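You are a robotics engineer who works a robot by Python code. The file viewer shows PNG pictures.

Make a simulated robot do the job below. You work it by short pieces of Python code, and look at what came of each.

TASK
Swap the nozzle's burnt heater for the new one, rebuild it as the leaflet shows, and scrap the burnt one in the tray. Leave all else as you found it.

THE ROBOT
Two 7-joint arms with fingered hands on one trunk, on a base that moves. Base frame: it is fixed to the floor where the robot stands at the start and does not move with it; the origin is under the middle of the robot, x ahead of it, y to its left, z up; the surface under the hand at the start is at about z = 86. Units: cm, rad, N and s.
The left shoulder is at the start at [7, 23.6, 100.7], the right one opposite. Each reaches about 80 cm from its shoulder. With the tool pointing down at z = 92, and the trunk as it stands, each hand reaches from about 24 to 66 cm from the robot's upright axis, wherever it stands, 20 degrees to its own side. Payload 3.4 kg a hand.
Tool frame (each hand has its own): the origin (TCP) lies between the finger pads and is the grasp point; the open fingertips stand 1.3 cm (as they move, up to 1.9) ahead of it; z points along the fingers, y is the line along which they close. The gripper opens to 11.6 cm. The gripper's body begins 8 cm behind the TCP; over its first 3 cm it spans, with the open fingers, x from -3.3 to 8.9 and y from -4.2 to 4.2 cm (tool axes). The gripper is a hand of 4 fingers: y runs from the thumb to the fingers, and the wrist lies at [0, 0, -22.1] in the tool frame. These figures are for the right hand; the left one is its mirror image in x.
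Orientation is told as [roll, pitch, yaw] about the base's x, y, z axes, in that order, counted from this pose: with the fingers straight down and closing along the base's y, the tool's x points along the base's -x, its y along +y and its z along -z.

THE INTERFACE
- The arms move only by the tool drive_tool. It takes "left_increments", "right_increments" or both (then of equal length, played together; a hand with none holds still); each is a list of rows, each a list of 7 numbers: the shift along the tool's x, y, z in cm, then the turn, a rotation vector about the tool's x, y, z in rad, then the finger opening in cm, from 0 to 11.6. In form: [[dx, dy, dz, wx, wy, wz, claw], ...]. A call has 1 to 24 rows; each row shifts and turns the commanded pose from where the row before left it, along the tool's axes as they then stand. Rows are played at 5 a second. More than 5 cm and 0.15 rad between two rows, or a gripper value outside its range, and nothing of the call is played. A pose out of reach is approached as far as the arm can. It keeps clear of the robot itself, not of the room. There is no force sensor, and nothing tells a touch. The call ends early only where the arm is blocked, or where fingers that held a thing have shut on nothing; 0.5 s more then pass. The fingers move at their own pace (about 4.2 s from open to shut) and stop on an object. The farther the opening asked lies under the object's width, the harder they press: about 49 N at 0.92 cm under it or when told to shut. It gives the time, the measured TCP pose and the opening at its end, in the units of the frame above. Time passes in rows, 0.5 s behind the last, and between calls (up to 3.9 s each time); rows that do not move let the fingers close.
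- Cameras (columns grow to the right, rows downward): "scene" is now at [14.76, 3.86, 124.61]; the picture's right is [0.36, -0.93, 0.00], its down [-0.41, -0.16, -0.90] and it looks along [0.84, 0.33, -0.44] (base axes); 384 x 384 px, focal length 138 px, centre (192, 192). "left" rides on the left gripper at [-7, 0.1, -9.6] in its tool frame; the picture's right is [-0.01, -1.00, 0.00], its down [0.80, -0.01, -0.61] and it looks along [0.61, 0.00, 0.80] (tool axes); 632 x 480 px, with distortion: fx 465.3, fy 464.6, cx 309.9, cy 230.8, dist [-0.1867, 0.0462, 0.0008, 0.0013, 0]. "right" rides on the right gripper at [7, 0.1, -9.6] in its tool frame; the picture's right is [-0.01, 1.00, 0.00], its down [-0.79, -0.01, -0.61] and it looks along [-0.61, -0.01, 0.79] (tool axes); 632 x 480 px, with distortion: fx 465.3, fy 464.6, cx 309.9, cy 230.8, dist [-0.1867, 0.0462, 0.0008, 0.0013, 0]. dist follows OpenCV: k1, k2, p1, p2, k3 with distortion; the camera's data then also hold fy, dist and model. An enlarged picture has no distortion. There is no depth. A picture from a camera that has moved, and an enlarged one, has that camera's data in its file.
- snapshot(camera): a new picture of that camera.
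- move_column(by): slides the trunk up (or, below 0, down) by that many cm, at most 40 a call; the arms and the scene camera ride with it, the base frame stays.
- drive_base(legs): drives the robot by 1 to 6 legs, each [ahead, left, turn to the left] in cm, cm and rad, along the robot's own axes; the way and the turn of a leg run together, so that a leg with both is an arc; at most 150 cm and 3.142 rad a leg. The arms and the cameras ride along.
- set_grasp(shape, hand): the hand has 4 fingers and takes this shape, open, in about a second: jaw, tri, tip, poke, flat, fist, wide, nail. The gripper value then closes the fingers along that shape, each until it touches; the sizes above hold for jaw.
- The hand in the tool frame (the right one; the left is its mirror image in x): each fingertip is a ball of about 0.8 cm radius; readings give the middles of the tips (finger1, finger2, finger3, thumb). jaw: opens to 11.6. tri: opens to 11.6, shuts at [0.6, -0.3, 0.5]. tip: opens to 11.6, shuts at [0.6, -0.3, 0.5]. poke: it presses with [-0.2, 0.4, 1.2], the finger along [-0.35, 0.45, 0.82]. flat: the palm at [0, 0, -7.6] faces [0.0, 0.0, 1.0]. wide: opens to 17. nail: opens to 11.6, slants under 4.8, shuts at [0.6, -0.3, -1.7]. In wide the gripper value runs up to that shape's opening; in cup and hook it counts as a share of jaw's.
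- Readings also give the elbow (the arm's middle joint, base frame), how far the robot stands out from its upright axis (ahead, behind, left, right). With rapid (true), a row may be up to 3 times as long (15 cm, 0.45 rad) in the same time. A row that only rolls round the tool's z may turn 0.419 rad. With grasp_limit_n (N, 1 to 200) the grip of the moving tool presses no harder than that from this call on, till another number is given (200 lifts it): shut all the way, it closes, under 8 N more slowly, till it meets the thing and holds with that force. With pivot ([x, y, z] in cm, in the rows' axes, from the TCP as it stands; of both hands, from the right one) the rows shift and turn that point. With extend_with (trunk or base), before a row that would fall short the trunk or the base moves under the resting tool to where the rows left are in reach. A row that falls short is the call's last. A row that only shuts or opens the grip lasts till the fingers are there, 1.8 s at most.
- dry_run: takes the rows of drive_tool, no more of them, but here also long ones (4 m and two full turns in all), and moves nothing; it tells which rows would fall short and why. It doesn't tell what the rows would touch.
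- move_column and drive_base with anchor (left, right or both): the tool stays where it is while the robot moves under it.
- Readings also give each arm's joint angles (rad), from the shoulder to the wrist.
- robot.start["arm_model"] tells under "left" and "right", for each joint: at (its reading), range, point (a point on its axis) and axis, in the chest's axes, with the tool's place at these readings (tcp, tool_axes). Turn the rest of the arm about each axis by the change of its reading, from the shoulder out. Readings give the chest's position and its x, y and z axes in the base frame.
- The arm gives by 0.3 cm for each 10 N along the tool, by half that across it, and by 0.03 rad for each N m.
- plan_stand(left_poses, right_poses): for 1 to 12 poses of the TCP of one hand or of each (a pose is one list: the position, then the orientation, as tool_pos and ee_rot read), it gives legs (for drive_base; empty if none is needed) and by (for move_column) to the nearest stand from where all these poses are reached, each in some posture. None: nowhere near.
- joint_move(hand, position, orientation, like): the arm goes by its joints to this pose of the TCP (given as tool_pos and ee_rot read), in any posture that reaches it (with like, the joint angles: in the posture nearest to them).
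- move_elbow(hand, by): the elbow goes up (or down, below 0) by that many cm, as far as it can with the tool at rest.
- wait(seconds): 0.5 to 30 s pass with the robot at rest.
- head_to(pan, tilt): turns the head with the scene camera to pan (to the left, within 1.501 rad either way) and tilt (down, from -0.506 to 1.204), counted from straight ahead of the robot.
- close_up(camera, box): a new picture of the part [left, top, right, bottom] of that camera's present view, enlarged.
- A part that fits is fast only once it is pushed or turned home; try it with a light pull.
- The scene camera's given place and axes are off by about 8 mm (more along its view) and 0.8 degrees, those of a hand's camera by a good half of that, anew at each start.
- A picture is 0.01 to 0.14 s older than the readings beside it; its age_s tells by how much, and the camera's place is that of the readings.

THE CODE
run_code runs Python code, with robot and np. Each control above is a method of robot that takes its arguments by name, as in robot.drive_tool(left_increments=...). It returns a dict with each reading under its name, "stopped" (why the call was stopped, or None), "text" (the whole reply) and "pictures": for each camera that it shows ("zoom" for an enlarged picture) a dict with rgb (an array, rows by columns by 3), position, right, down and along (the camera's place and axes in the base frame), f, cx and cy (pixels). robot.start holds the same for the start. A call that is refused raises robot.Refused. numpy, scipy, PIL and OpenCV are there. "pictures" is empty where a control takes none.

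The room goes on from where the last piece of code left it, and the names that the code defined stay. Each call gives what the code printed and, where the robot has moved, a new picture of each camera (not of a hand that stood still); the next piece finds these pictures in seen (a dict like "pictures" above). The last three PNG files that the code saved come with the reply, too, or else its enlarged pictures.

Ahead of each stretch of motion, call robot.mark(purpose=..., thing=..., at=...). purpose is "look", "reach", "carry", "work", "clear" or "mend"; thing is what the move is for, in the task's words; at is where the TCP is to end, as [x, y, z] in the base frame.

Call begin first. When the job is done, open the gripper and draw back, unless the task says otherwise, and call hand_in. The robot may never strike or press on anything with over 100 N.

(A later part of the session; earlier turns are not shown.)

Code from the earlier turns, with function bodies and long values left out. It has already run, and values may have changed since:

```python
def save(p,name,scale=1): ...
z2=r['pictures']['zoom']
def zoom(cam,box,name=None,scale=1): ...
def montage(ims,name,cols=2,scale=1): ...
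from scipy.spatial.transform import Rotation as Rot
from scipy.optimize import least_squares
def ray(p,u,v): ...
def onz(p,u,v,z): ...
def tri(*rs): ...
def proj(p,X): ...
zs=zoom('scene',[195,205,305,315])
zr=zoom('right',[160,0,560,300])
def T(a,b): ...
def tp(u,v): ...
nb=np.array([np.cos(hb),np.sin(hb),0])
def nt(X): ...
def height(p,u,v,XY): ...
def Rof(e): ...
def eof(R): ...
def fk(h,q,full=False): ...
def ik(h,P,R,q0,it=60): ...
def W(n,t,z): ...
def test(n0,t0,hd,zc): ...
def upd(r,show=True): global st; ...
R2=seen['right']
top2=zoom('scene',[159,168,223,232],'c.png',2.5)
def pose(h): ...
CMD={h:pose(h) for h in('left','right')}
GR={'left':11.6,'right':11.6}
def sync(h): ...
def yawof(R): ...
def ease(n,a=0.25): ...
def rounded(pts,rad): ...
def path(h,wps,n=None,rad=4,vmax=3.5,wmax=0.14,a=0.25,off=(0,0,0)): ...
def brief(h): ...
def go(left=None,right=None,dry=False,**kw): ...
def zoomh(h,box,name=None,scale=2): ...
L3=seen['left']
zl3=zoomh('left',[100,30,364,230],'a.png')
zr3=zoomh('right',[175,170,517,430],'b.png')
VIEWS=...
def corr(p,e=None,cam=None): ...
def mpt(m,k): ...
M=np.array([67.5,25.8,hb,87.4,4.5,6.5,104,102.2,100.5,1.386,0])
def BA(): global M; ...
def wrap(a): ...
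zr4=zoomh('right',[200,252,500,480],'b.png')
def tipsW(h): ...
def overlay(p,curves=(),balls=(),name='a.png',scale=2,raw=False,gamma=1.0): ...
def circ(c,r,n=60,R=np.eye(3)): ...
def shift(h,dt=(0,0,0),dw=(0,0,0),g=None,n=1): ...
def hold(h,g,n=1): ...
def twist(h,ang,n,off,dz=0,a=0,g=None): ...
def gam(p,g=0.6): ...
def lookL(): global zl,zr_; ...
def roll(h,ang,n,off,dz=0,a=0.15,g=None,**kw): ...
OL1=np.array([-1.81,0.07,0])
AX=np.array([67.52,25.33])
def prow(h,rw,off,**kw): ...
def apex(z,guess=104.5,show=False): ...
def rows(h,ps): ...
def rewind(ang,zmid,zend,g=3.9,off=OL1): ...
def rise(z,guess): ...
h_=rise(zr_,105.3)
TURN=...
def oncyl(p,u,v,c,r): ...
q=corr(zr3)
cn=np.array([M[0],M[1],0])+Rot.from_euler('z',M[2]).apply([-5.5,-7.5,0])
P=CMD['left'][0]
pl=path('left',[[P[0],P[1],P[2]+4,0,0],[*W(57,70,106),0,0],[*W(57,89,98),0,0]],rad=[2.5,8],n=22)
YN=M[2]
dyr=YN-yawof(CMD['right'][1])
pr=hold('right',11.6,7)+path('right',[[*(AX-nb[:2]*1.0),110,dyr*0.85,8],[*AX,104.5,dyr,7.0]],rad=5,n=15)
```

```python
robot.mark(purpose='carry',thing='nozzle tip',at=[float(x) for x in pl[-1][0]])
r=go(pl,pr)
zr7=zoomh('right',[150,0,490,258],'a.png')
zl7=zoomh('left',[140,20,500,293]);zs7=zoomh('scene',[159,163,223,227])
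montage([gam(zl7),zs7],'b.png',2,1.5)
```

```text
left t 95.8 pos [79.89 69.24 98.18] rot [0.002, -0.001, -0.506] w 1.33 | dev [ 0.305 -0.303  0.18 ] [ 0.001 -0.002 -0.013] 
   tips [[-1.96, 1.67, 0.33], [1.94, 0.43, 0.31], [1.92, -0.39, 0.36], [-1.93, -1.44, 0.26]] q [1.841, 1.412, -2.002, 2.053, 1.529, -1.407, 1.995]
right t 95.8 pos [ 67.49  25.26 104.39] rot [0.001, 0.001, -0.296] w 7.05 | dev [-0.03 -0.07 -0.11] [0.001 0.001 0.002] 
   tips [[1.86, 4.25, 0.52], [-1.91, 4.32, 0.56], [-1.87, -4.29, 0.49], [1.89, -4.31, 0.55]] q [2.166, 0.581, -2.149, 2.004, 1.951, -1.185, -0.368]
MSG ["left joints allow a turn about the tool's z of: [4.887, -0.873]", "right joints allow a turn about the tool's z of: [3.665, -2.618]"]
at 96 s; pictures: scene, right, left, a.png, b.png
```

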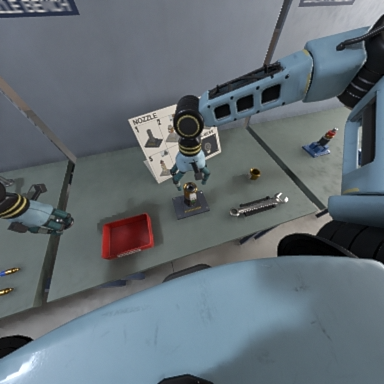

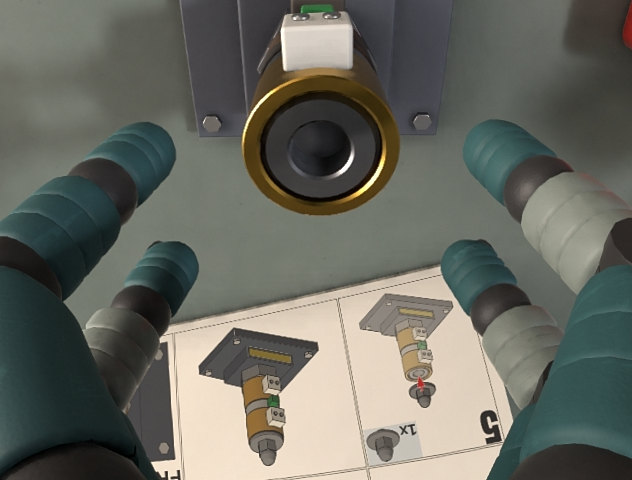

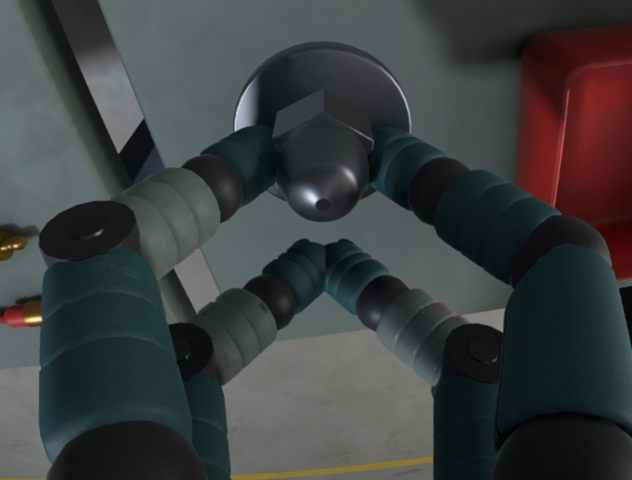

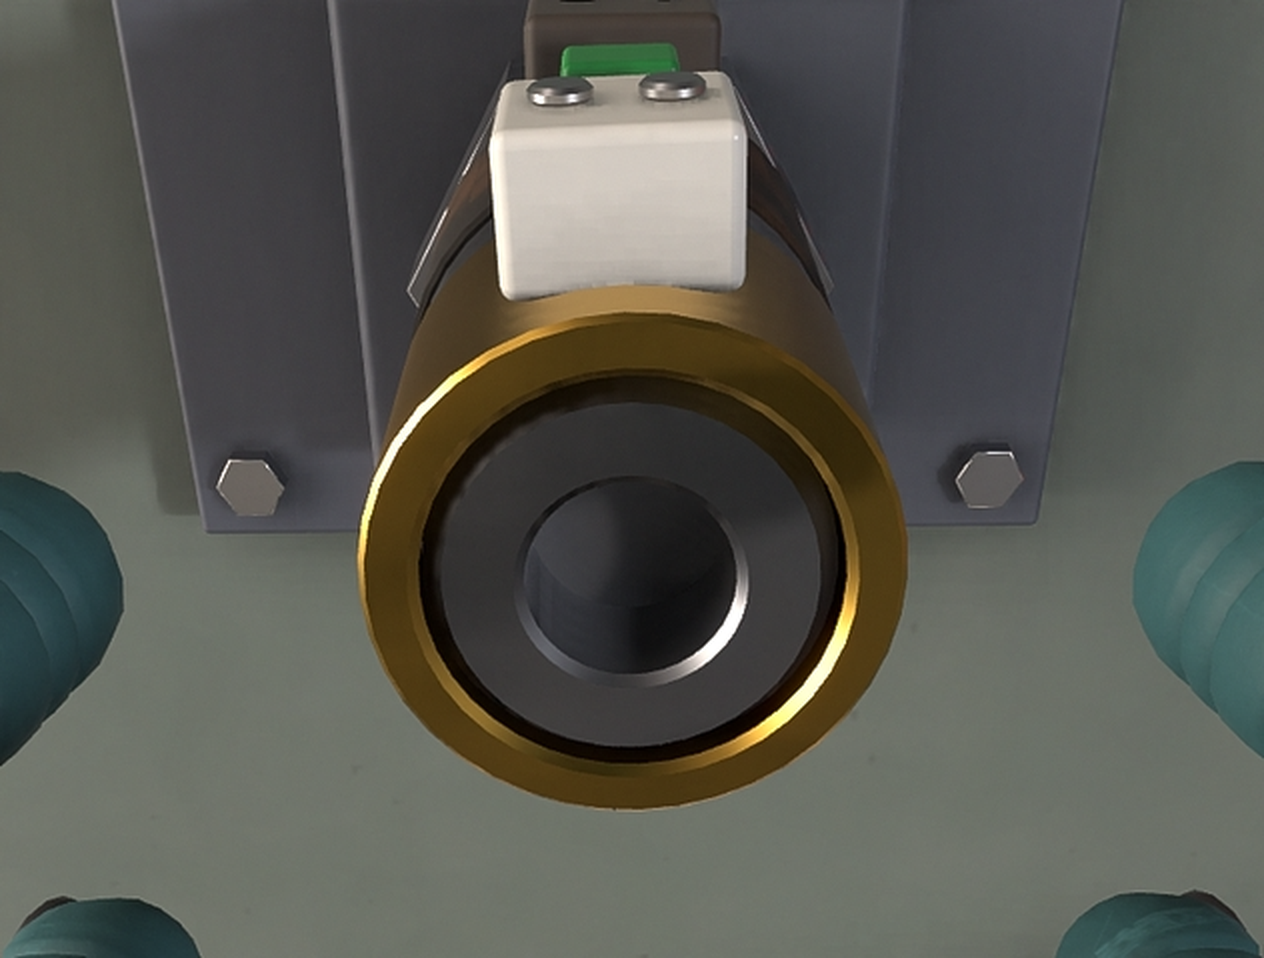

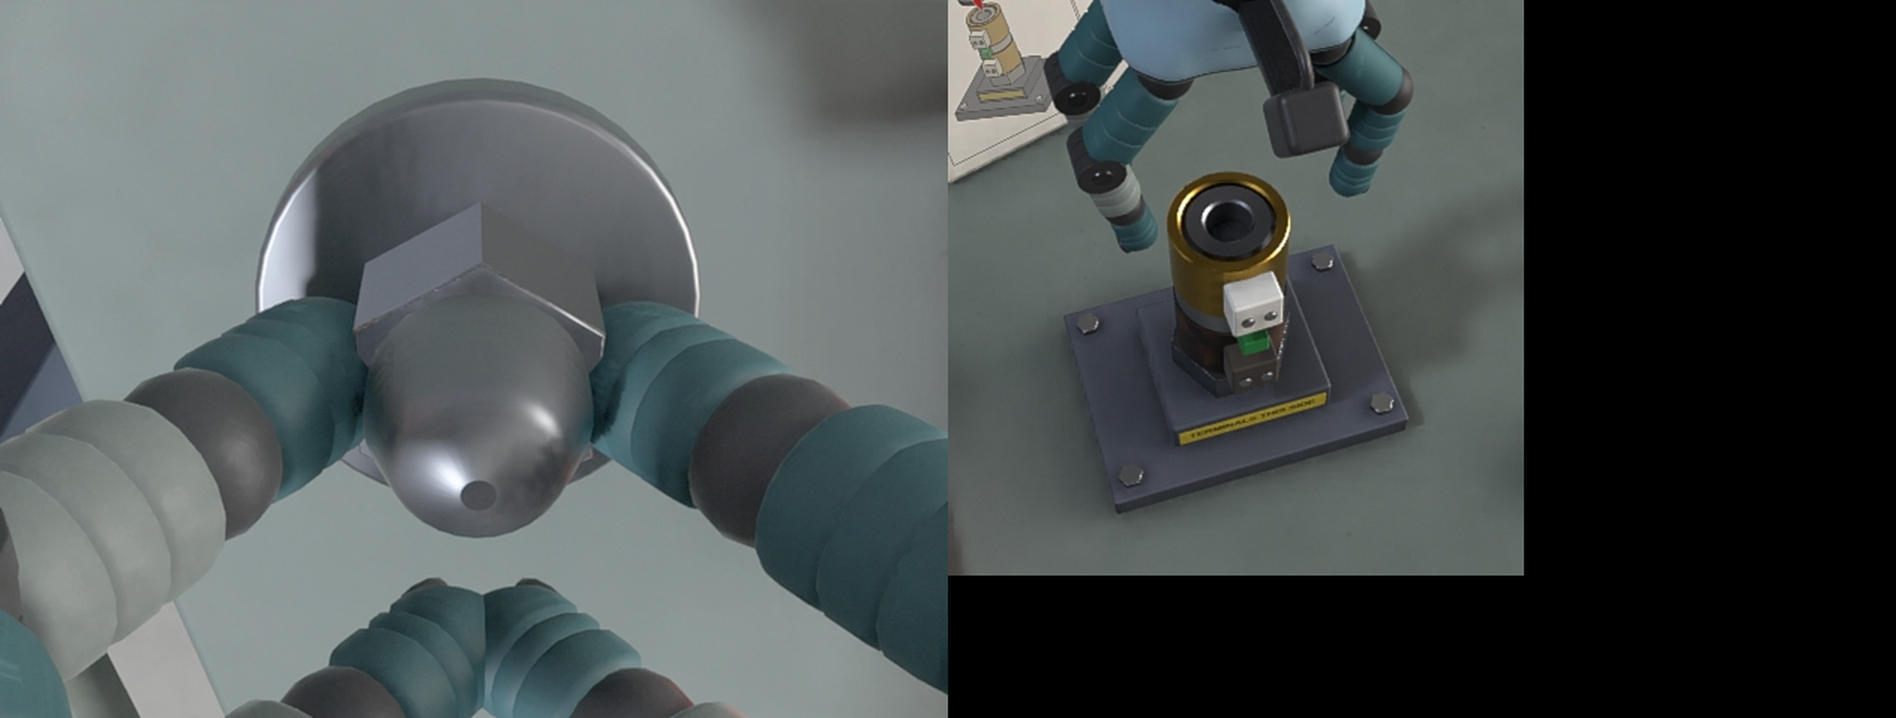

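```python
VIEWS.append((zr7,2,dict(BR=(250,487),BL=(988,479))))
BA()
def fitbox(q,box,x0,free,scale=2):
    x0=np.array(x0,float)
    def f(y):
        x=x0.copy();x[free]=y;uv=proj(q,circ(x[:3],x[3],360))*scale
        v=np.r_[uv.min(0),uv.max(0)];return np.array([a-b for a,b in zip(v,box) if b is not None])
    s=least_squares(f,x0[free]);x0[free]=s.x;return x0,s.fun
q=corr(zr7)
print('outer',fitbox(q,(359,312,908,810),[*AX,100.32,2.6],[0,1,3]))
print('outer, z free',fitbox(q,(359,312,908,810),[*AX,100.32,2.6],[0,1,2]))
print('inner',fitbox(q,(418,376,847,763),[*AX,100.3,2.05],[0,1,3]))
print('post top',fitbox(q,(442,402,822,746),[*AX,100.4,1.8],[0,1,3]))
print('bore',fitbox(q,(514,475,749,687),[*AX,100.4,1.1],[0,1,3]))
overlay(zr7,[circ([*AX,100.32],2.6),circ([*AX,100.4],1.1)],[(t,.8) for t in tipsW('right')],'a.png');
```

```text
0 scene rms px 0.29 [ 0.009  0.002  0.    -0.     0.001 -0.   ]
1 scene rms px 0.27 [ 0.005 -0.001  0.     0.     0.001 -0.   ]
2 scene rms px 0.18 [-0.006  0.     0.001  0.    -0.001  0.   ]
3 scene rms px 0.19 [-0.006 -0.    -0.001  0.    -0.001  0.   ]
4 left rms px 0.5 [-0.001  0.007 -0.008  0.     0.001  0.   ]
5 right rms px 0.72 [ 0.006  0.003  0.001 -0.     0.    -0.   ]
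6 left rms px 0.54 [-0.005 -0.006  0.004 -0.    -0.    -0.   ]
7 right rms px 0.73 [ 0.006 -0.007  0.007  0.     0.    -0.   ]
8 right rms px 0.27 [-0.014  0.002 -0.008  0.    -0.001 -0.   ]
M [ 67.555  25.375  -0.294  87.897   4.403   6.398 104.156 102.423 100.861
   1.386   0.004] 
sd [0.036 0.036 0.002 0.183 0.008 0.009 0.176 0.176 0.177 0.004 0.004]
scene [ 0.405  0.501  0.57   0.011 -0.     0.002] [0.14  0.172 0.175 0.003 0.002 0.002]
left [-0.509  0.023 -0.842 -0.     0.007  0.001] [0.054 0.113 0.154 0.002 0.002 0.002]
right [-0.155 -0.201 -0.006  0.    -0.004 -0.003] [0.077 0.137 0.15  0.003 0.002 0.002]
outer (array([ 67.519,  25.448, 100.32 ,   2.577]), array([-0.267,  0.267,  0.267, -0.329]))
outer, z free (array([ 67.581,  25.431, 100.197,   2.6  ]), array([-0.267,  0.267,  0.267, -0.329]))
inner (array([ 67.512,  25.442, 100.3  ,   2.016]), array([ 0.182, -0.186, -0.182,  0.219]))
post top (array([ 67.472,  25.448, 100.4  ,   1.778]), array([-0.236,  0.244,  0.235, -0.281]))
bore (array([ 67.465,  25.446, 100.4  ,   1.1  ]), array([-0.034,  0.036,  0.034, -0.039]))
at 96 s; pictures: a.png
```

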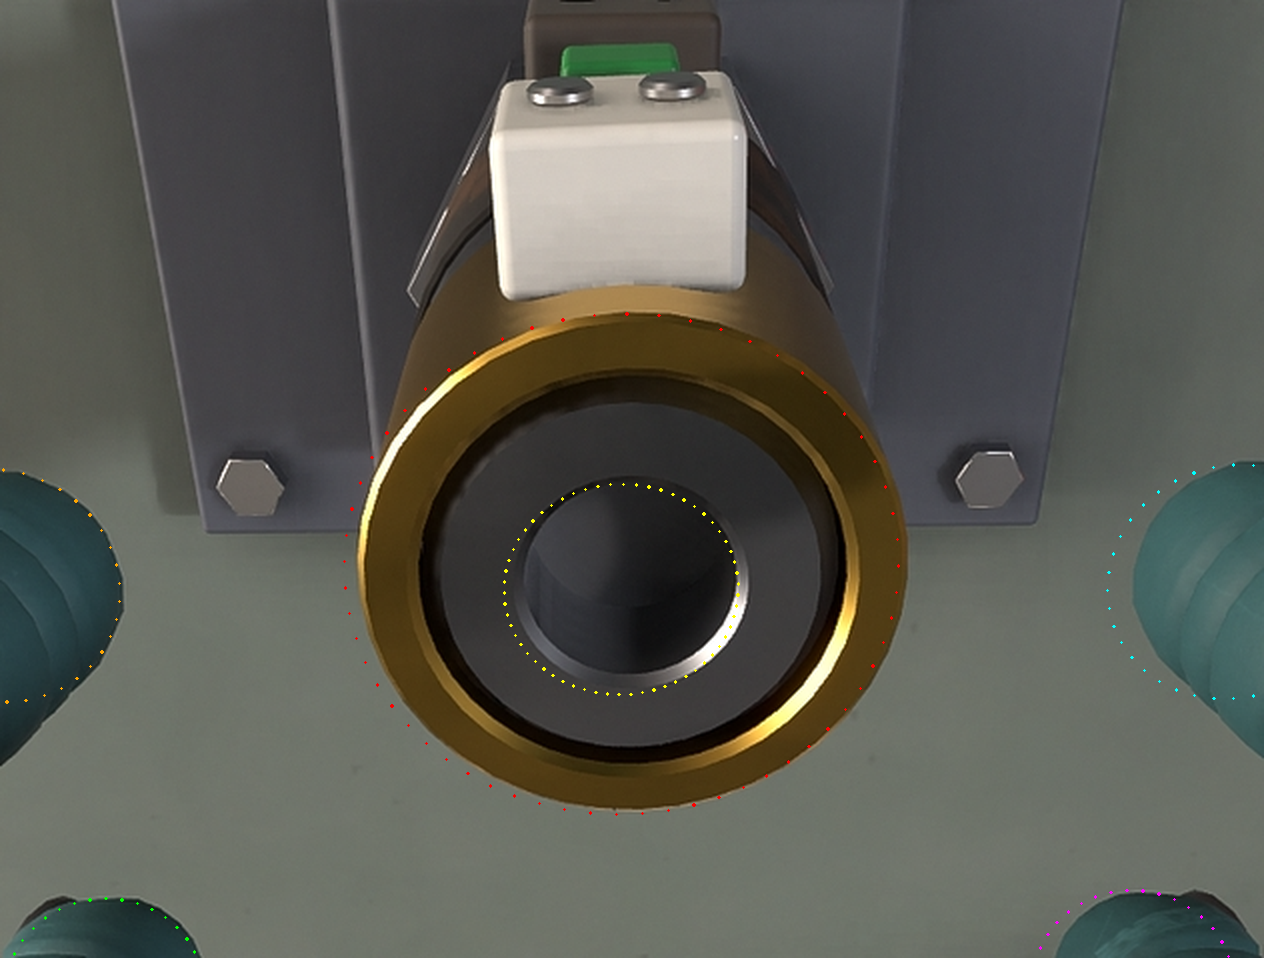

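```python
AX=np.array([67.54,25.39]);YN=-0.295
CMD['right']=(pose('right')[0],CMD['right'][1])
robot.mark(purpose='reach',thing='upper heater',at=[*map(float,AX),99.3])
pr=path('right',[[*AX,99.3,YN-yawof(CMD['right'][1]),5.8]],n=5)
pr+=[(pr[-1][0],pr[-1][1],2.5)]*2
r=go(right=pr,grasp_limit_n=20)
RB=[140,30,500,303]
zr8=zoomh('right',RB,'a.png')
```

```text
right t 98.3 pos [67.59 25.32 99.33] rot [0.001, 0.001, -0.296] w 3.53 | dev [ 0.05 -0.07  0.03] [ 0.001  0.001 -0.001] 
   tips [[1.96, 2.27, 0.4], [-1.86, 2.33, 0.44], [-1.96, -2.51, 0.4], [2.07, -2.26, 0.31]] q [2.079, 0.534, -2.218, 1.993, 1.854, -1.075, -0.326]
MSG ["right joints allow a turn about the tool's z of: [3.491, -2.618]"]
at 98 s; pictures: scene, right, a.png
```

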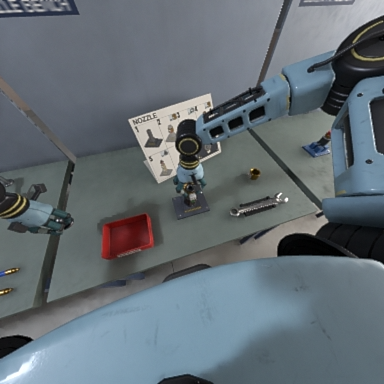

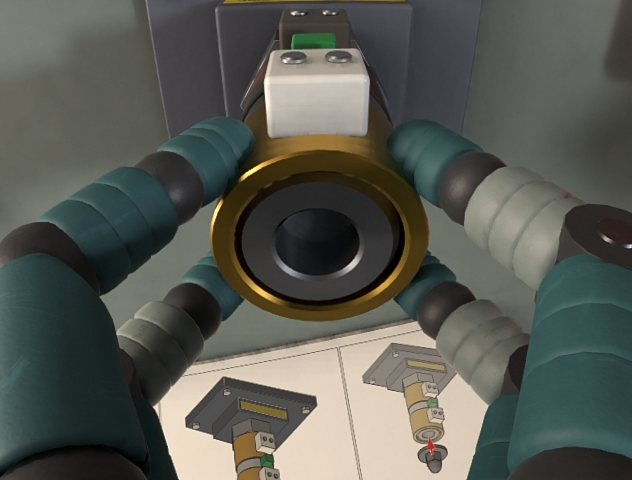

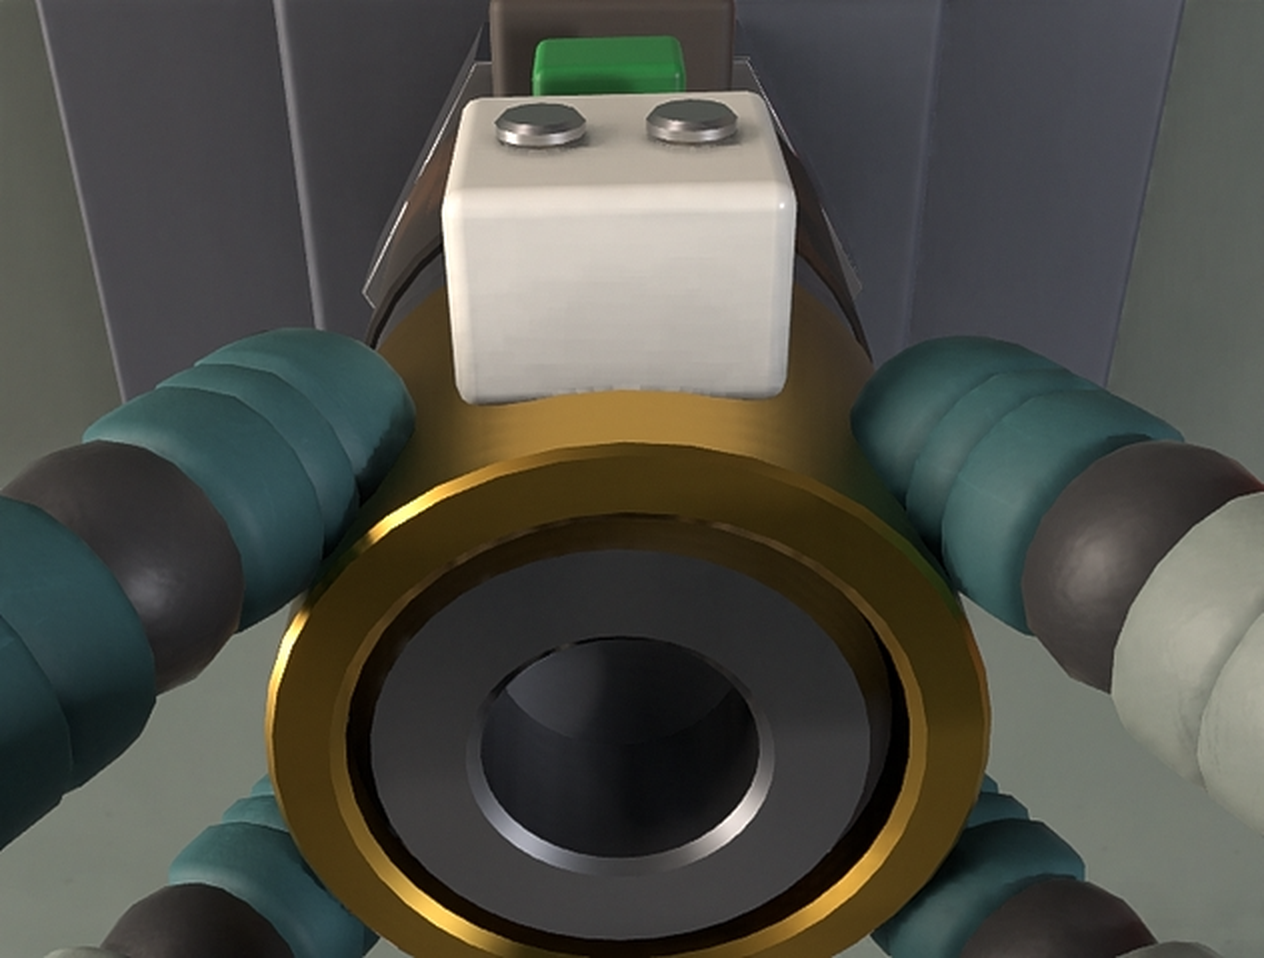

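```python
G_upper=pose('right');PU=W(68,25,0)[:2];PR=W(58,25,0)[:2]
robot.mark(purpose='carry',thing='upper heater',at=[*map(float,PU),89.0])
def seq(h,*fs):
    keep=(CMD[h],GR[h]);out=[]
    for f in fs:
        p=f();out+=p;CMD[h]=p[-1][:2];GR[h]=p[-1][2]
    CMD[h],GR[h]=keep;return out
def zs_(h,dzs,g=None):
    P,R=CMD[h];return [(P+np.array([0,0,d]),R,GR[h] if g is None else g) for d in np.cumsum(dzs)]
pr=seq('right',lambda:zs_('right',[.5,1.1,1.4,1.6]),lambda:path('right',[[*AX,106.5,0,2.5],[*PU,104,0,2.5],[*PU,90.0,0,2.5]],rad=[2,9],vmax=3.8,a=0.2),lambda:zs_('right',[-.6,-.4]))
print(len(pr),[tuple(np.round(nt(p[0]),1)) for p in pr])
r=go(right=pr)
zr9=zoomh('right',RB,'a.png')
```

```text
17 [(np.float64(57.8), np.float64(43.2), np.float64(99.8)), (np.float64(57.8), np.float64(43.2), np.float64(100.9)), (np.float64(57.8), np.float64(43.2), np.float64(102.3)), (np.float64(57.8), np.float64(43.2), np.float64(103.9)), (np.float64(57.8), np.float64(43.2), np.float64(105.2)), (np.float64(59.0), np.float64(41.0), np.float64(106.2)), (np.float64(60.8), np.float64(37.9), np.float64(105.8)), (np.float64(62.5), np.float64(34.8), np.float64(105.3)), (np.float64(64.3), np.float64(31.7), np.float64(104.8)), (np.float64(65.9), np.float64(28.7), np.float64(103.6)), (np.float64(67.2), np.float64(26.4), np.float64(101.2)), (np.float64(67.9), np.float64(25.2), np.float64(97.9)), (np.float64(68.0), np.float64(25.0), np.float64(94.3)), (np.float64(68.0), np.float64(25.0), np.float64(91.4)), (np.float64(68.0), np.float64(25.0), np.float64(90.0)), (np.float64(68.0), np.float64(25.0), np.float64(89.4)), (np.float64(68.0), np.float64(25.0), np.float64(89.0))]
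right t 103.1 pos [72.32  5.07 89.07] rot [0.003, 0.001, -0.298] w 3.49 | dev [0.044 0.053 0.07 ] [ 0.003  0.    -0.003] 
   tips [[1.96, 2.27, 0.4], [-1.86, 2.33, 0.44], [-1.96, -2.51, 0.4], [1.93, -2.31, 0.29]] q [1.691, 0.815, -2.168, 1.489, 1.71, -1.072, -0.956]
MSG ["right joints allow a turn about the tool's z of: [4.014, -1.92]"]
at 103 s; pictures: scene, right, a.png
```

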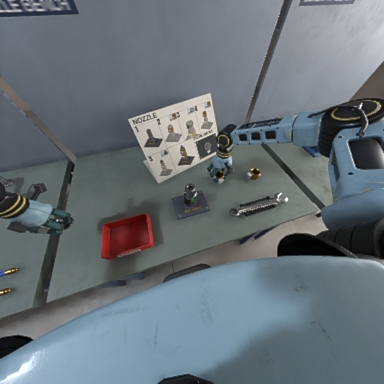

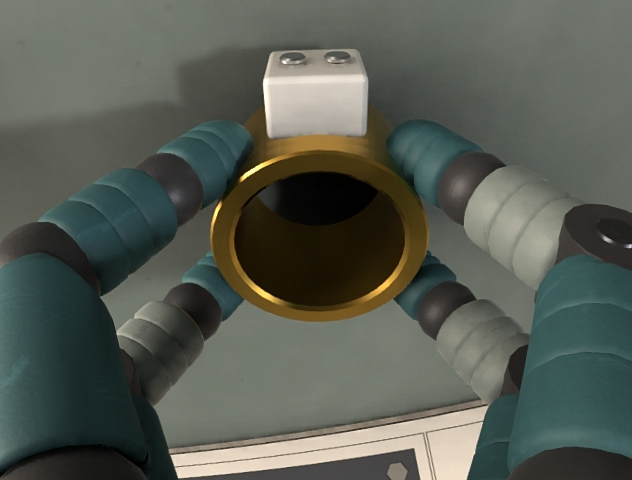

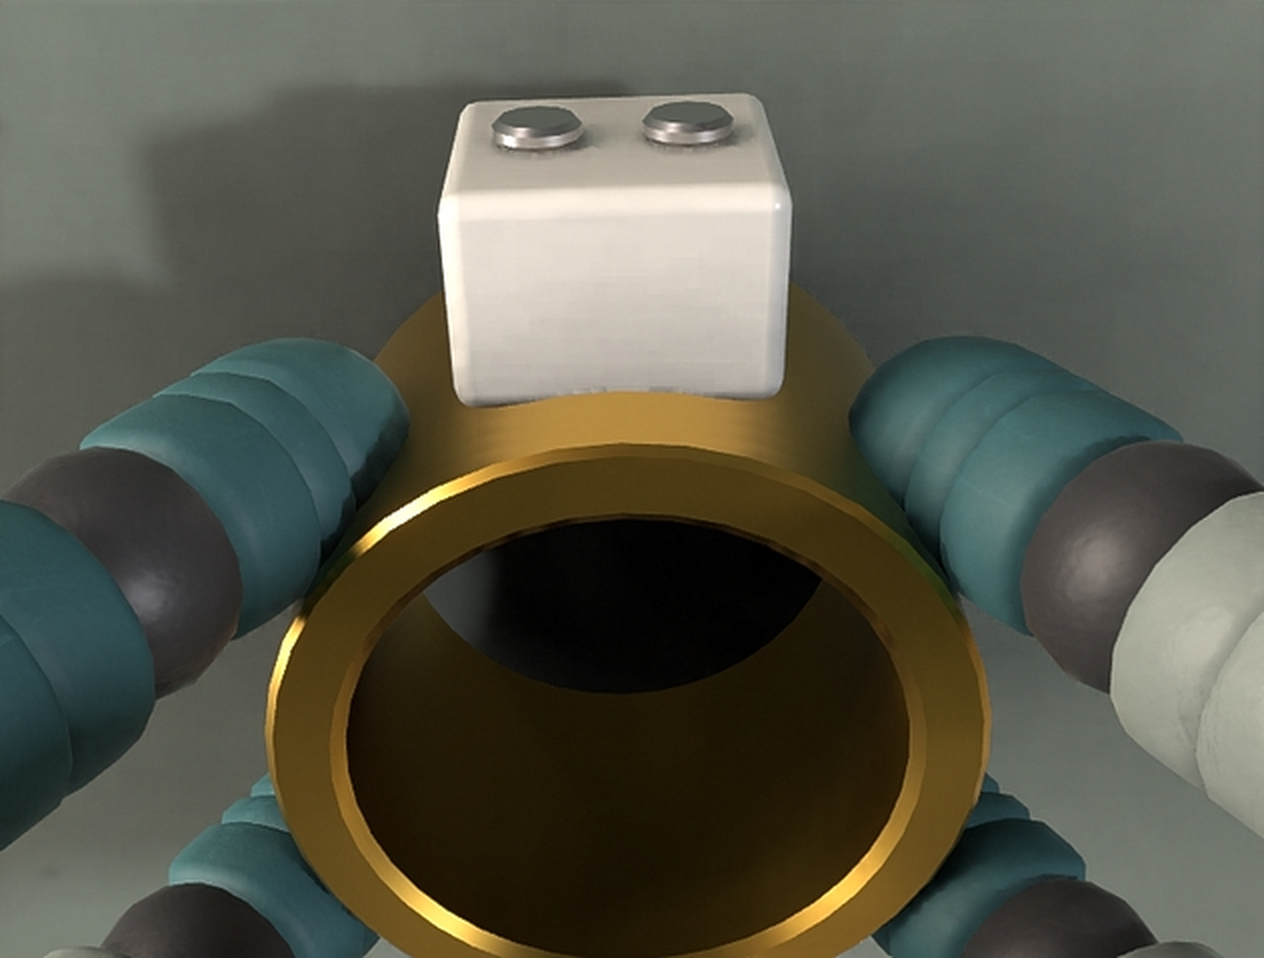

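```python
print('leaflet BL',tri(ray(corr(R2,cam='right'),352,56),ray(corr(L3,cam='left'),374,232),ray(corr(zr3),467/2,716/2)))
print('tray/plate', tri(ray(corr(zr3),611/2,23/2),ray(corr(zl3),228/2,201/2),ray(corr(top2),765/2.5,641/2.5),ray(corr(z2),221,331)))
print('heater new',fitbox(corr(zr),(121,614,298,756),[62.8,-11.4,89.8,2.58],[0,1,2]))
print('heater held',fitbox(corr(zr9),(265,443,990,None),[72.3,5,90,2.58],[0,1,2]))
zs9=zoomh('scene',[205,145,269,209],'a.png',3)
```

```text
leaflet BL (array([87.009, 31.936, 86.192]), [0.06203992051136081, 0.0796256303582876, 0.02169154939894015])
tray/plate (array([60.125, 19.839, 86.352]), [0.05282889695322755, 0.058915846556703615, 0.04629208022931554, 0.06924494271716561])
heater new (array([ 62.788, -11.282,  90.163,   2.58 ]), array([ 0.583, -0.691, -0.588,  0.748]))
heater held (array([72.207,  5.13 , 90.179,  2.58 ]), array([0., 0., 0.]))
at 103 s; pictures: a.png
```

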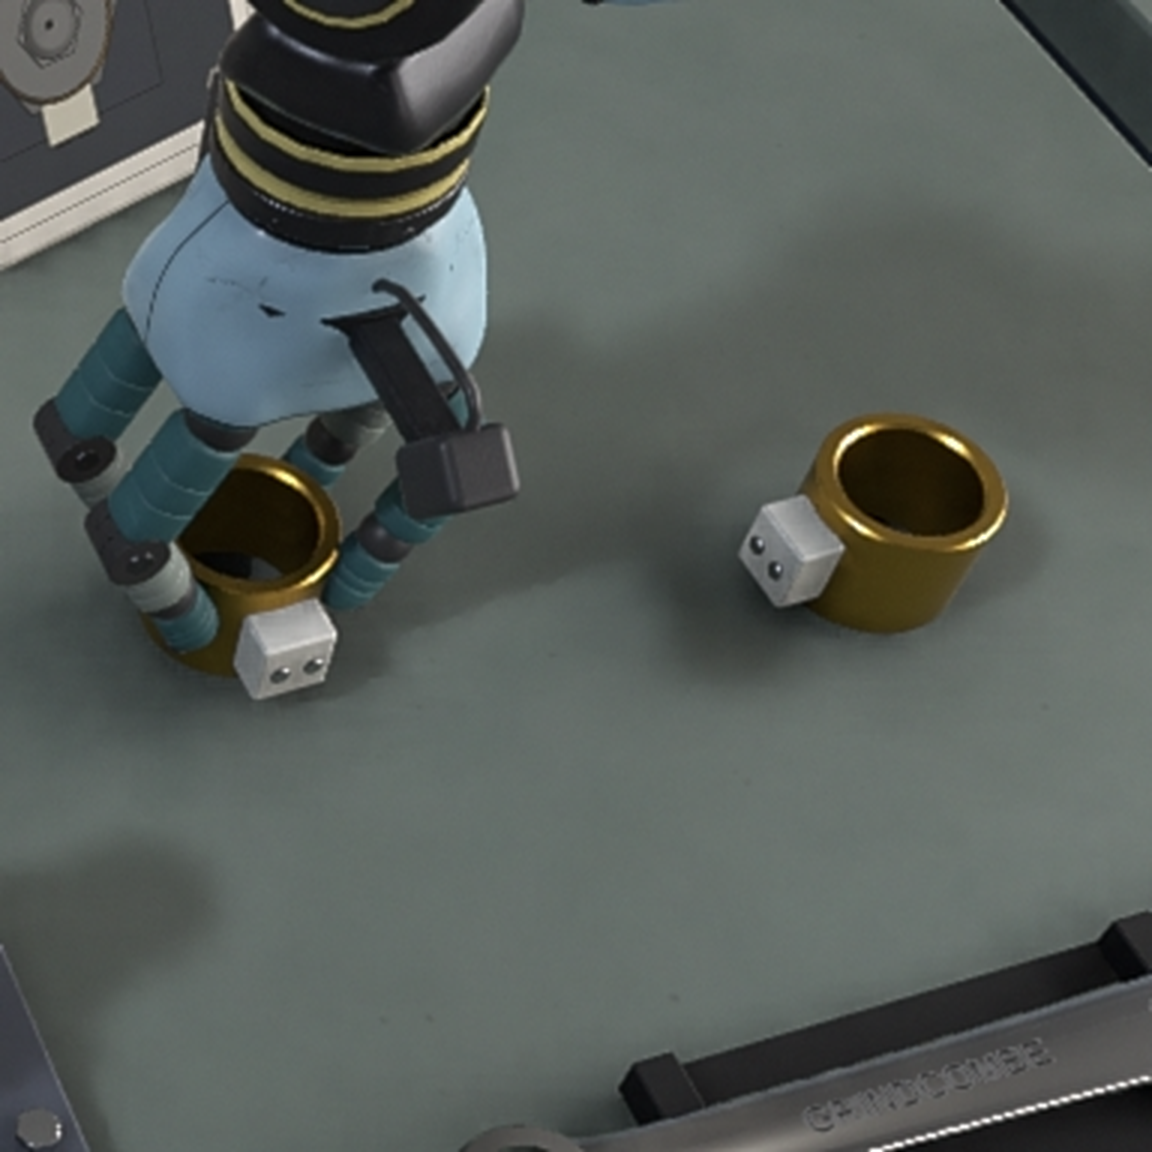

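```python
for uv in [(413,420),(385,475),(852,415),(880,475)]: print(oncyl(corr(zr8),uv[0]/2,uv[1]/2,np.array([67.5,25.42]),2.58))
pr=zs_('right',[-.22]);pr+=[(pr[-1][0],pr[-1][1],5.8)]
r=go(right=pr);D_upper=pose('right')
zr10=zoomh('right',RB,'a.png')
```

```text
[65.047 24.62  99.22 ]
[65.105 24.459 99.817]
[66.013 27.528 99.038]
[66.118 27.598 99.767]
right t 104.7 pos [72.25  5.13 89.01] rot [0.002, 0.001, -0.298] w 5.83 | dev [-0.026  0.113  0.23 ] [ 0.002  0.    -0.003] 
   tips [[1.91, 3.83, 0.43], [-1.95, 3.83, 0.47], [-1.91, -3.74, 0.43], [1.85, -3.64, 0.5]] q [1.688, 0.815, -2.166, 1.489, 1.709, -1.07, -0.955]
MSG ["right joints allow a turn about the tool's z of: [4.014, -1.92]"]
at 105 s; pictures: scene, right, a.png
```

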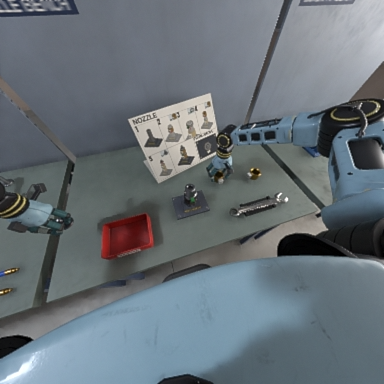

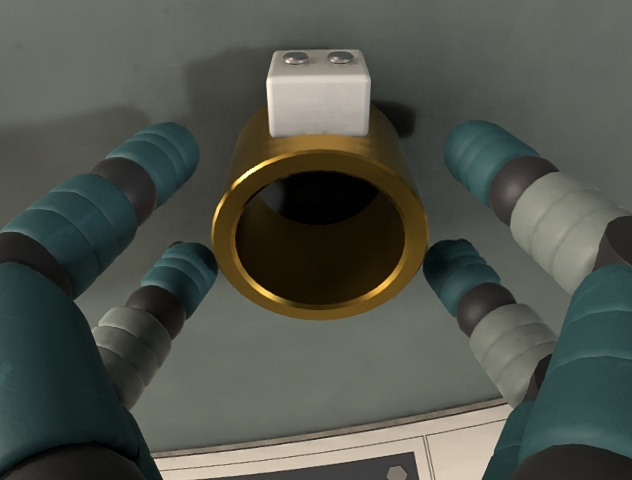

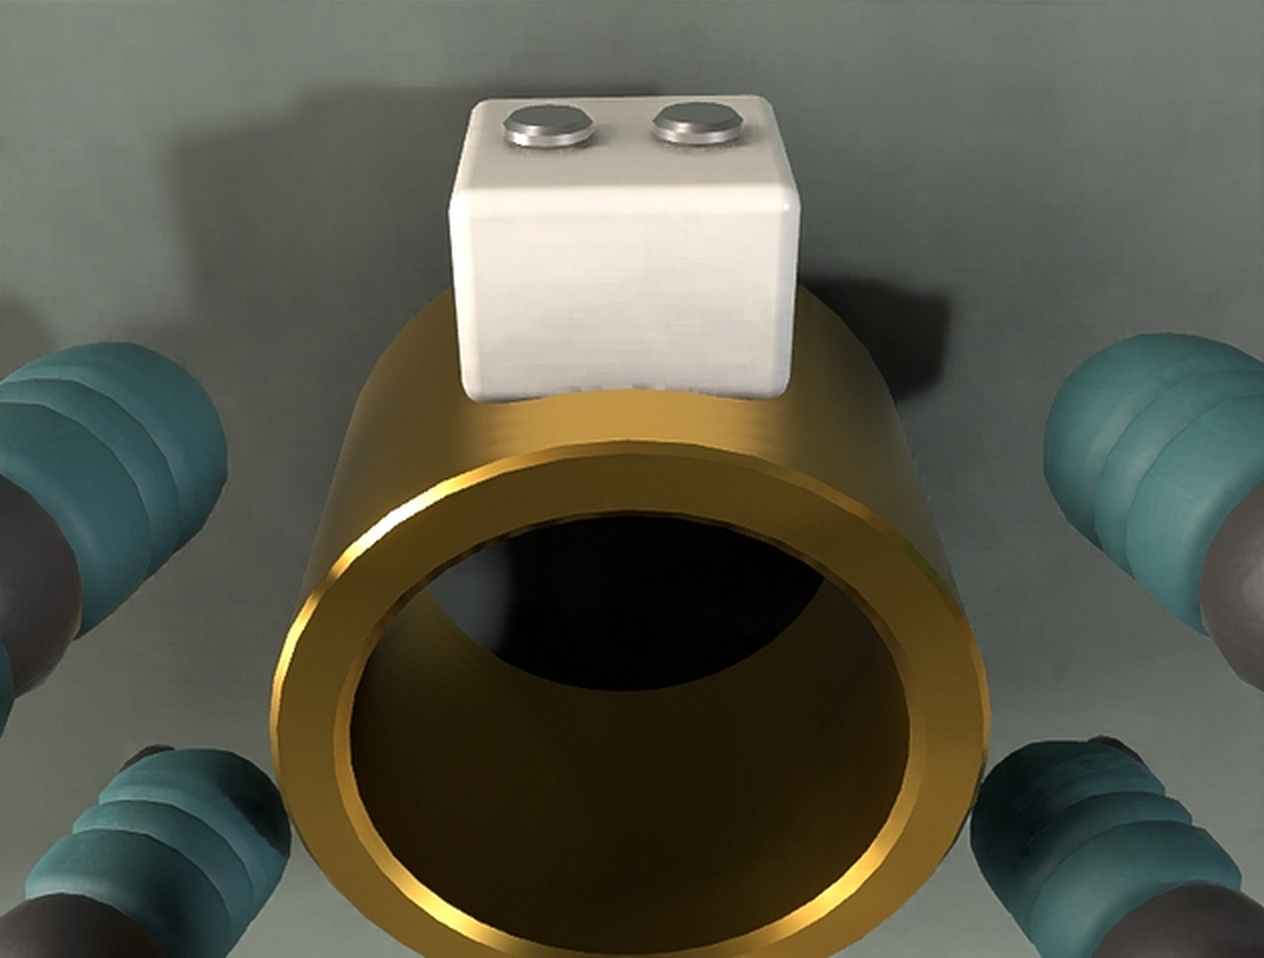

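```python
robot.mark(purpose='reach',thing='sensor ring',at=[*map(float,AX),96.4])
pr=path('right',[[*PU,104.5,0,5.8],[*AX,105,0,5.8],[*AX,96.35,0,5.8]],rad=[11,3],vmax=3.8,a=0.2)
print(len(pr),[np.round(nt(p[0]),1).tolist() for p in pr])
r=go(right=pr)
RB=[120,40,520,343]
zr11=zoomh('right',RB)
overlay(zr11,[circ([*AX,96.6],2.5),circ([*AX,95.2],2.6),circ([*AX,100.4],1.78)],[(t,.8) for t in tipsW('right')],'a.png',gamma=.7);
```

```text
13 [[68.0, 25.0, 90.0], [68.0, 25.0, 92.6], [67.9, 25.2, 96.2], [67.4, 26.1, 99.7], [66.3, 28.0, 102.5], [64.8, 30.7, 104.2], [63.0, 33.8, 104.7], [61.3, 37.0, 104.8], [59.5, 40.1, 104.9], [58.0, 42.9, 103.8], [57.8, 43.2, 100.2], [57.8, 43.2, 97.6], [57.8, 43.2, 96.4]]
right t 108.0 pos [67.5  25.43 96.54] rot [0.002, 0.001, -0.298] w 5.84 | dev [-0.04  0.04  0.19] [ 0.002  0.    -0.003] 
   tips [[1.91, 3.83, 0.43], [-1.95, 3.83, 0.47], [-1.91, -3.74, 0.43], [1.85, -3.64, 0.5]] q [1.874, 0.597, -2.084, 1.979, 1.679, -1.164, -0.272]
MSG ["right joints allow a turn about the tool's z of: [3.491, -2.618]"]
at 108 s; pictures: scene, right, a.png
```

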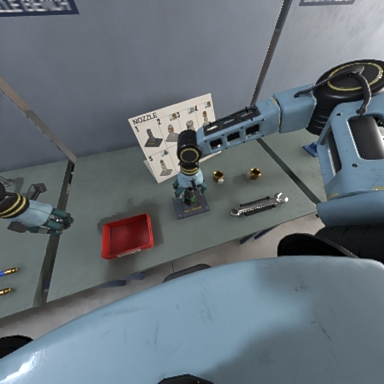

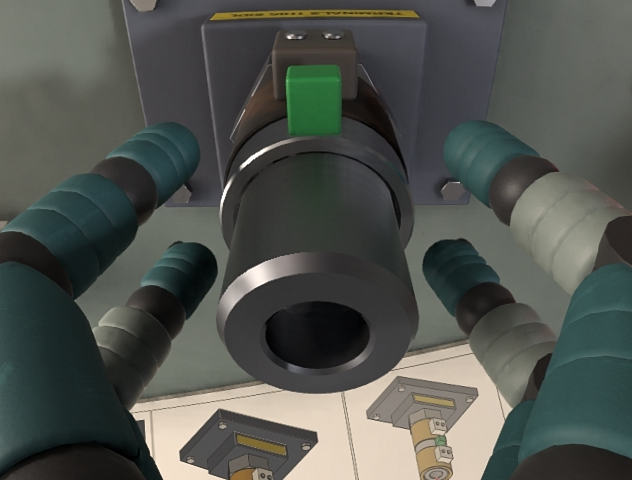

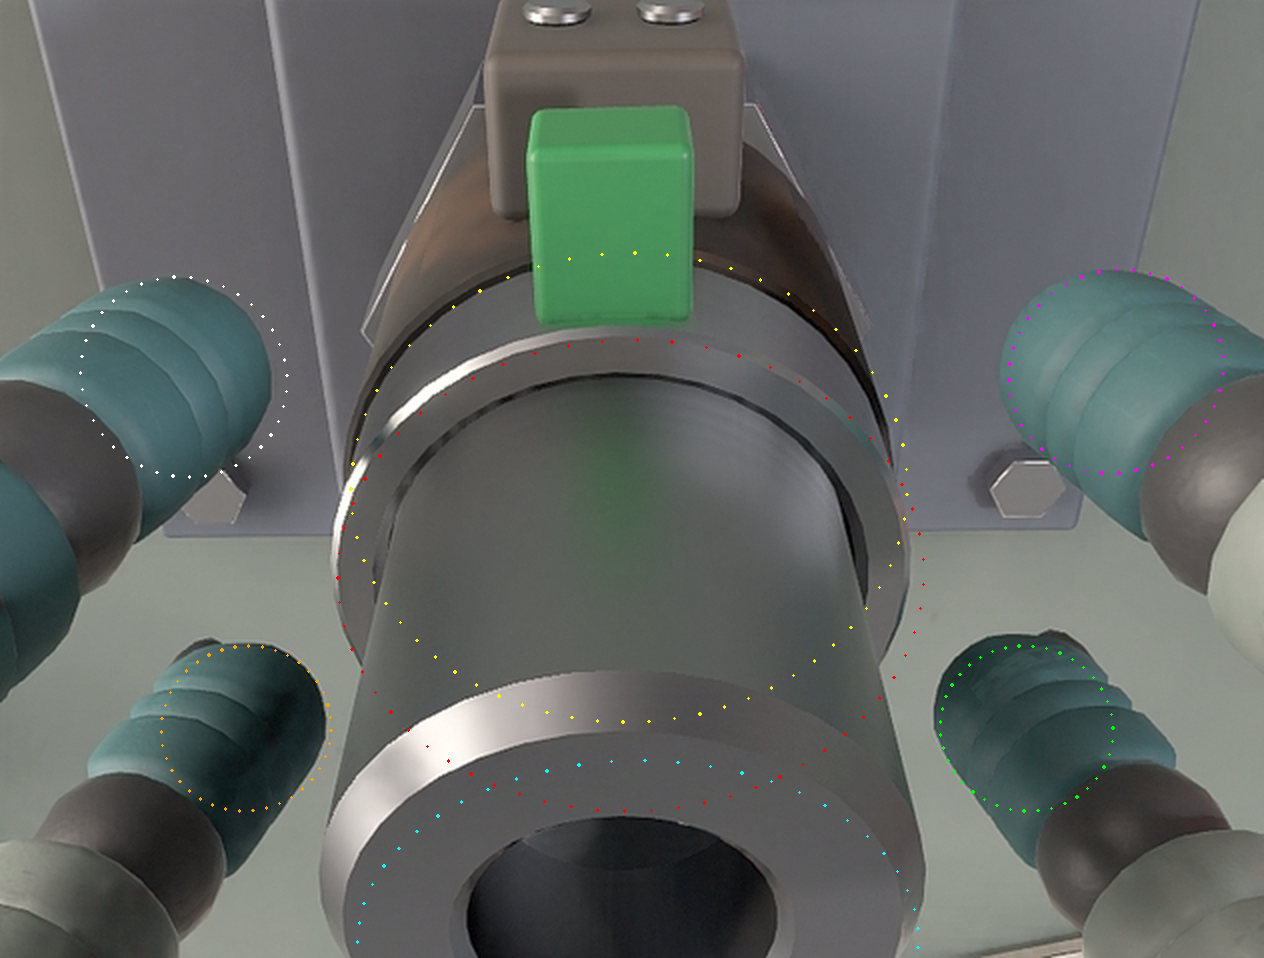

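```python
pr=shift('right',dt=(0,-0.08,0.2),g=5.0);pr+=[(pr[-1][0],pr[-1][1],2.3)]
r=go(right=pr,grasp_limit_n=15);G_ring=pose('right');GC_ring=CMD['right']
zr12=zoomh('right',RB,'a.png');zs12=zoomh('scene',[169,170,213,214],'b.png',2.5)
```

```text
right t 110.3 pos [67.62 25.3  96.35] rot [0.002, 0.001, -0.298] w 3.41 | dev [ 0.103 -0.013  0.2  ] [ 0.002  0.    -0.003] 
   tips [[1.84, 2.26, 0.38], [-1.92, 2.46, 0.45], [-1.9, -2.38, 0.45], [1.93, -2.4, 0.37]] q [1.873, 0.6, -2.087, 1.983, 1.674, -1.161, -0.272]
MSG ["right joints allow a turn about the tool's z of: [3.491, -2.618]"]
at 110 s; pictures: scene, right, a.png, b.png
```

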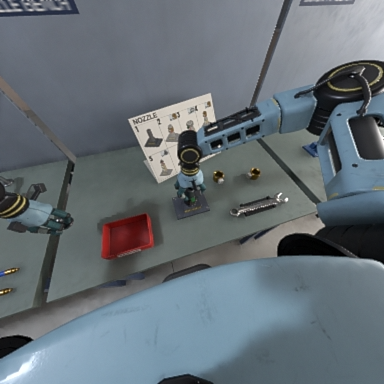

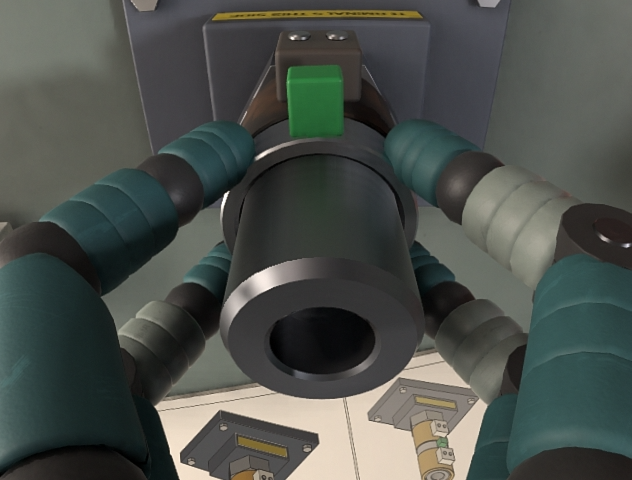

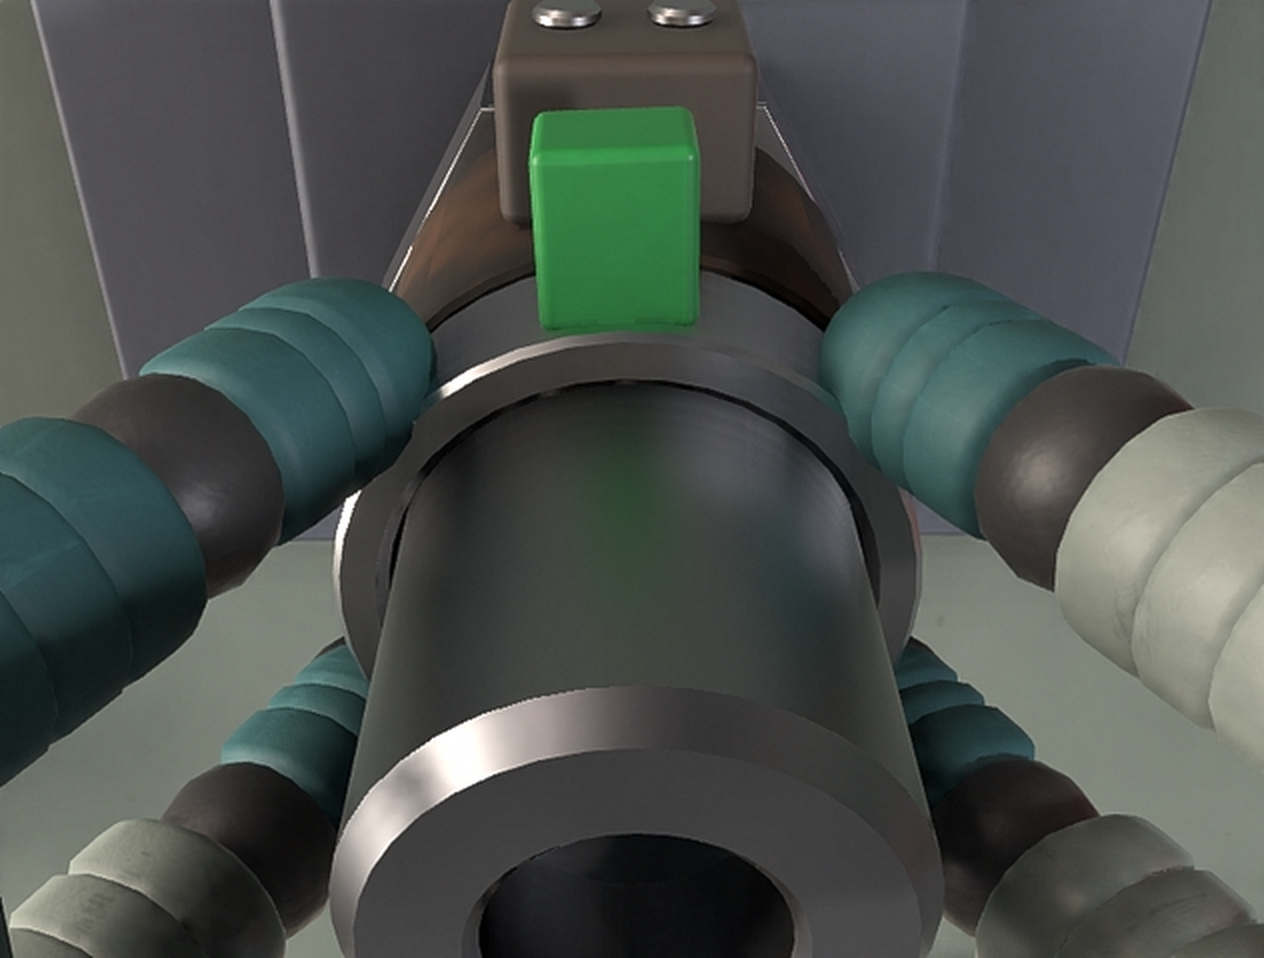

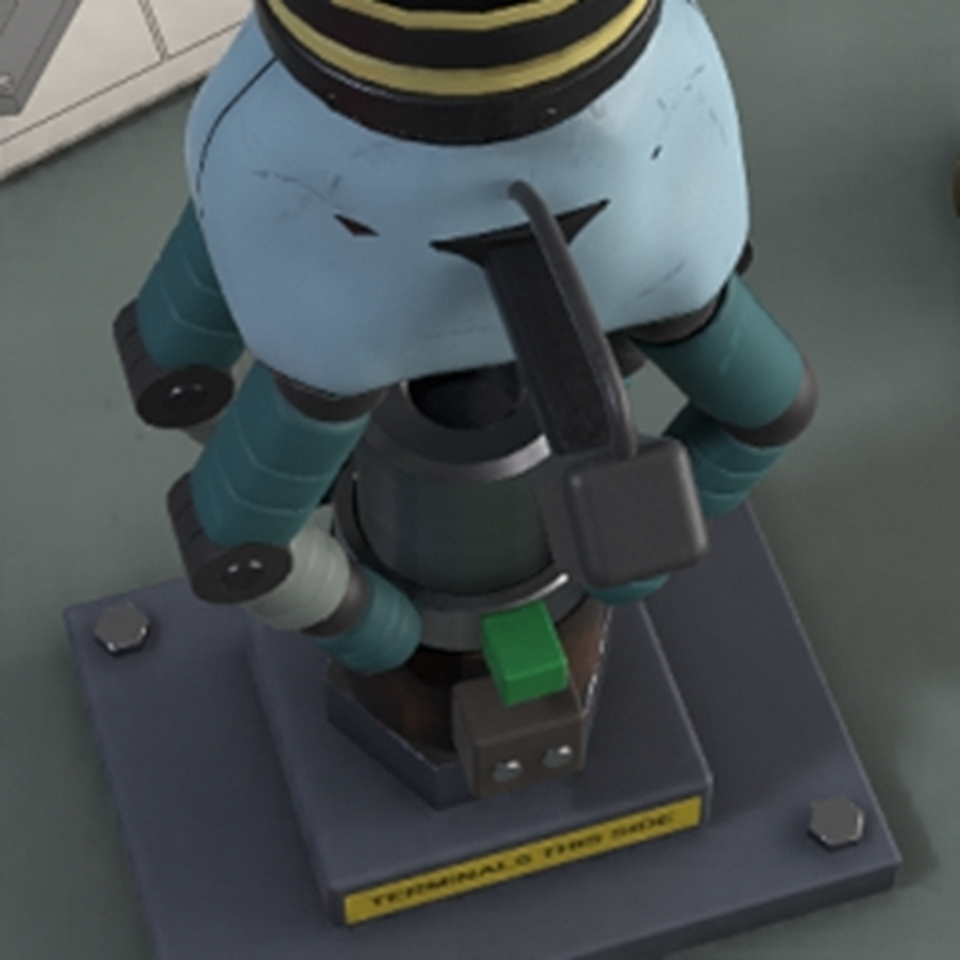

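```python
robot.mark(purpose='carry',thing='sensor ring',at=[*map(float,PR),87.3])
c=CMD['right'][0]
pr=seq('right',lambda:zs_('right',[.4,.9,1.3,1.5,1.7]),lambda:path('right',[[c[0],c[1],104.7,0,2.3],[*PR,102.5,0,2.3],[*PR,88.2,0,2.3]],rad=[2,8],vmax=3.8,a=0.2),lambda:zs_('right',[-.6,-.4]))
r=go(right=pr)
zr13=zoomh('right',RB,'a.png')
```

```text
right t 115.1 pos [62.45  7.83 87.41] rot [0.002, 0.001, -0.298] w 3.45 | dev [-0.224  0.02   0.21 ] [ 0.002  0.    -0.003] 
   tips [[1.87, 2.15, 0.4], [-1.93, 2.3, 0.35], [-1.9, -2.38, 0.45], [1.82, -2.3, 0.26]] q [1.634, 1.11, -2.136, 1.929, 1.407, -1.084, -0.717]
MSG ["right joints allow a turn about the tool's z of: [3.665, -2.269]"]
at 115 s; pictures: scene, right, a.png
```

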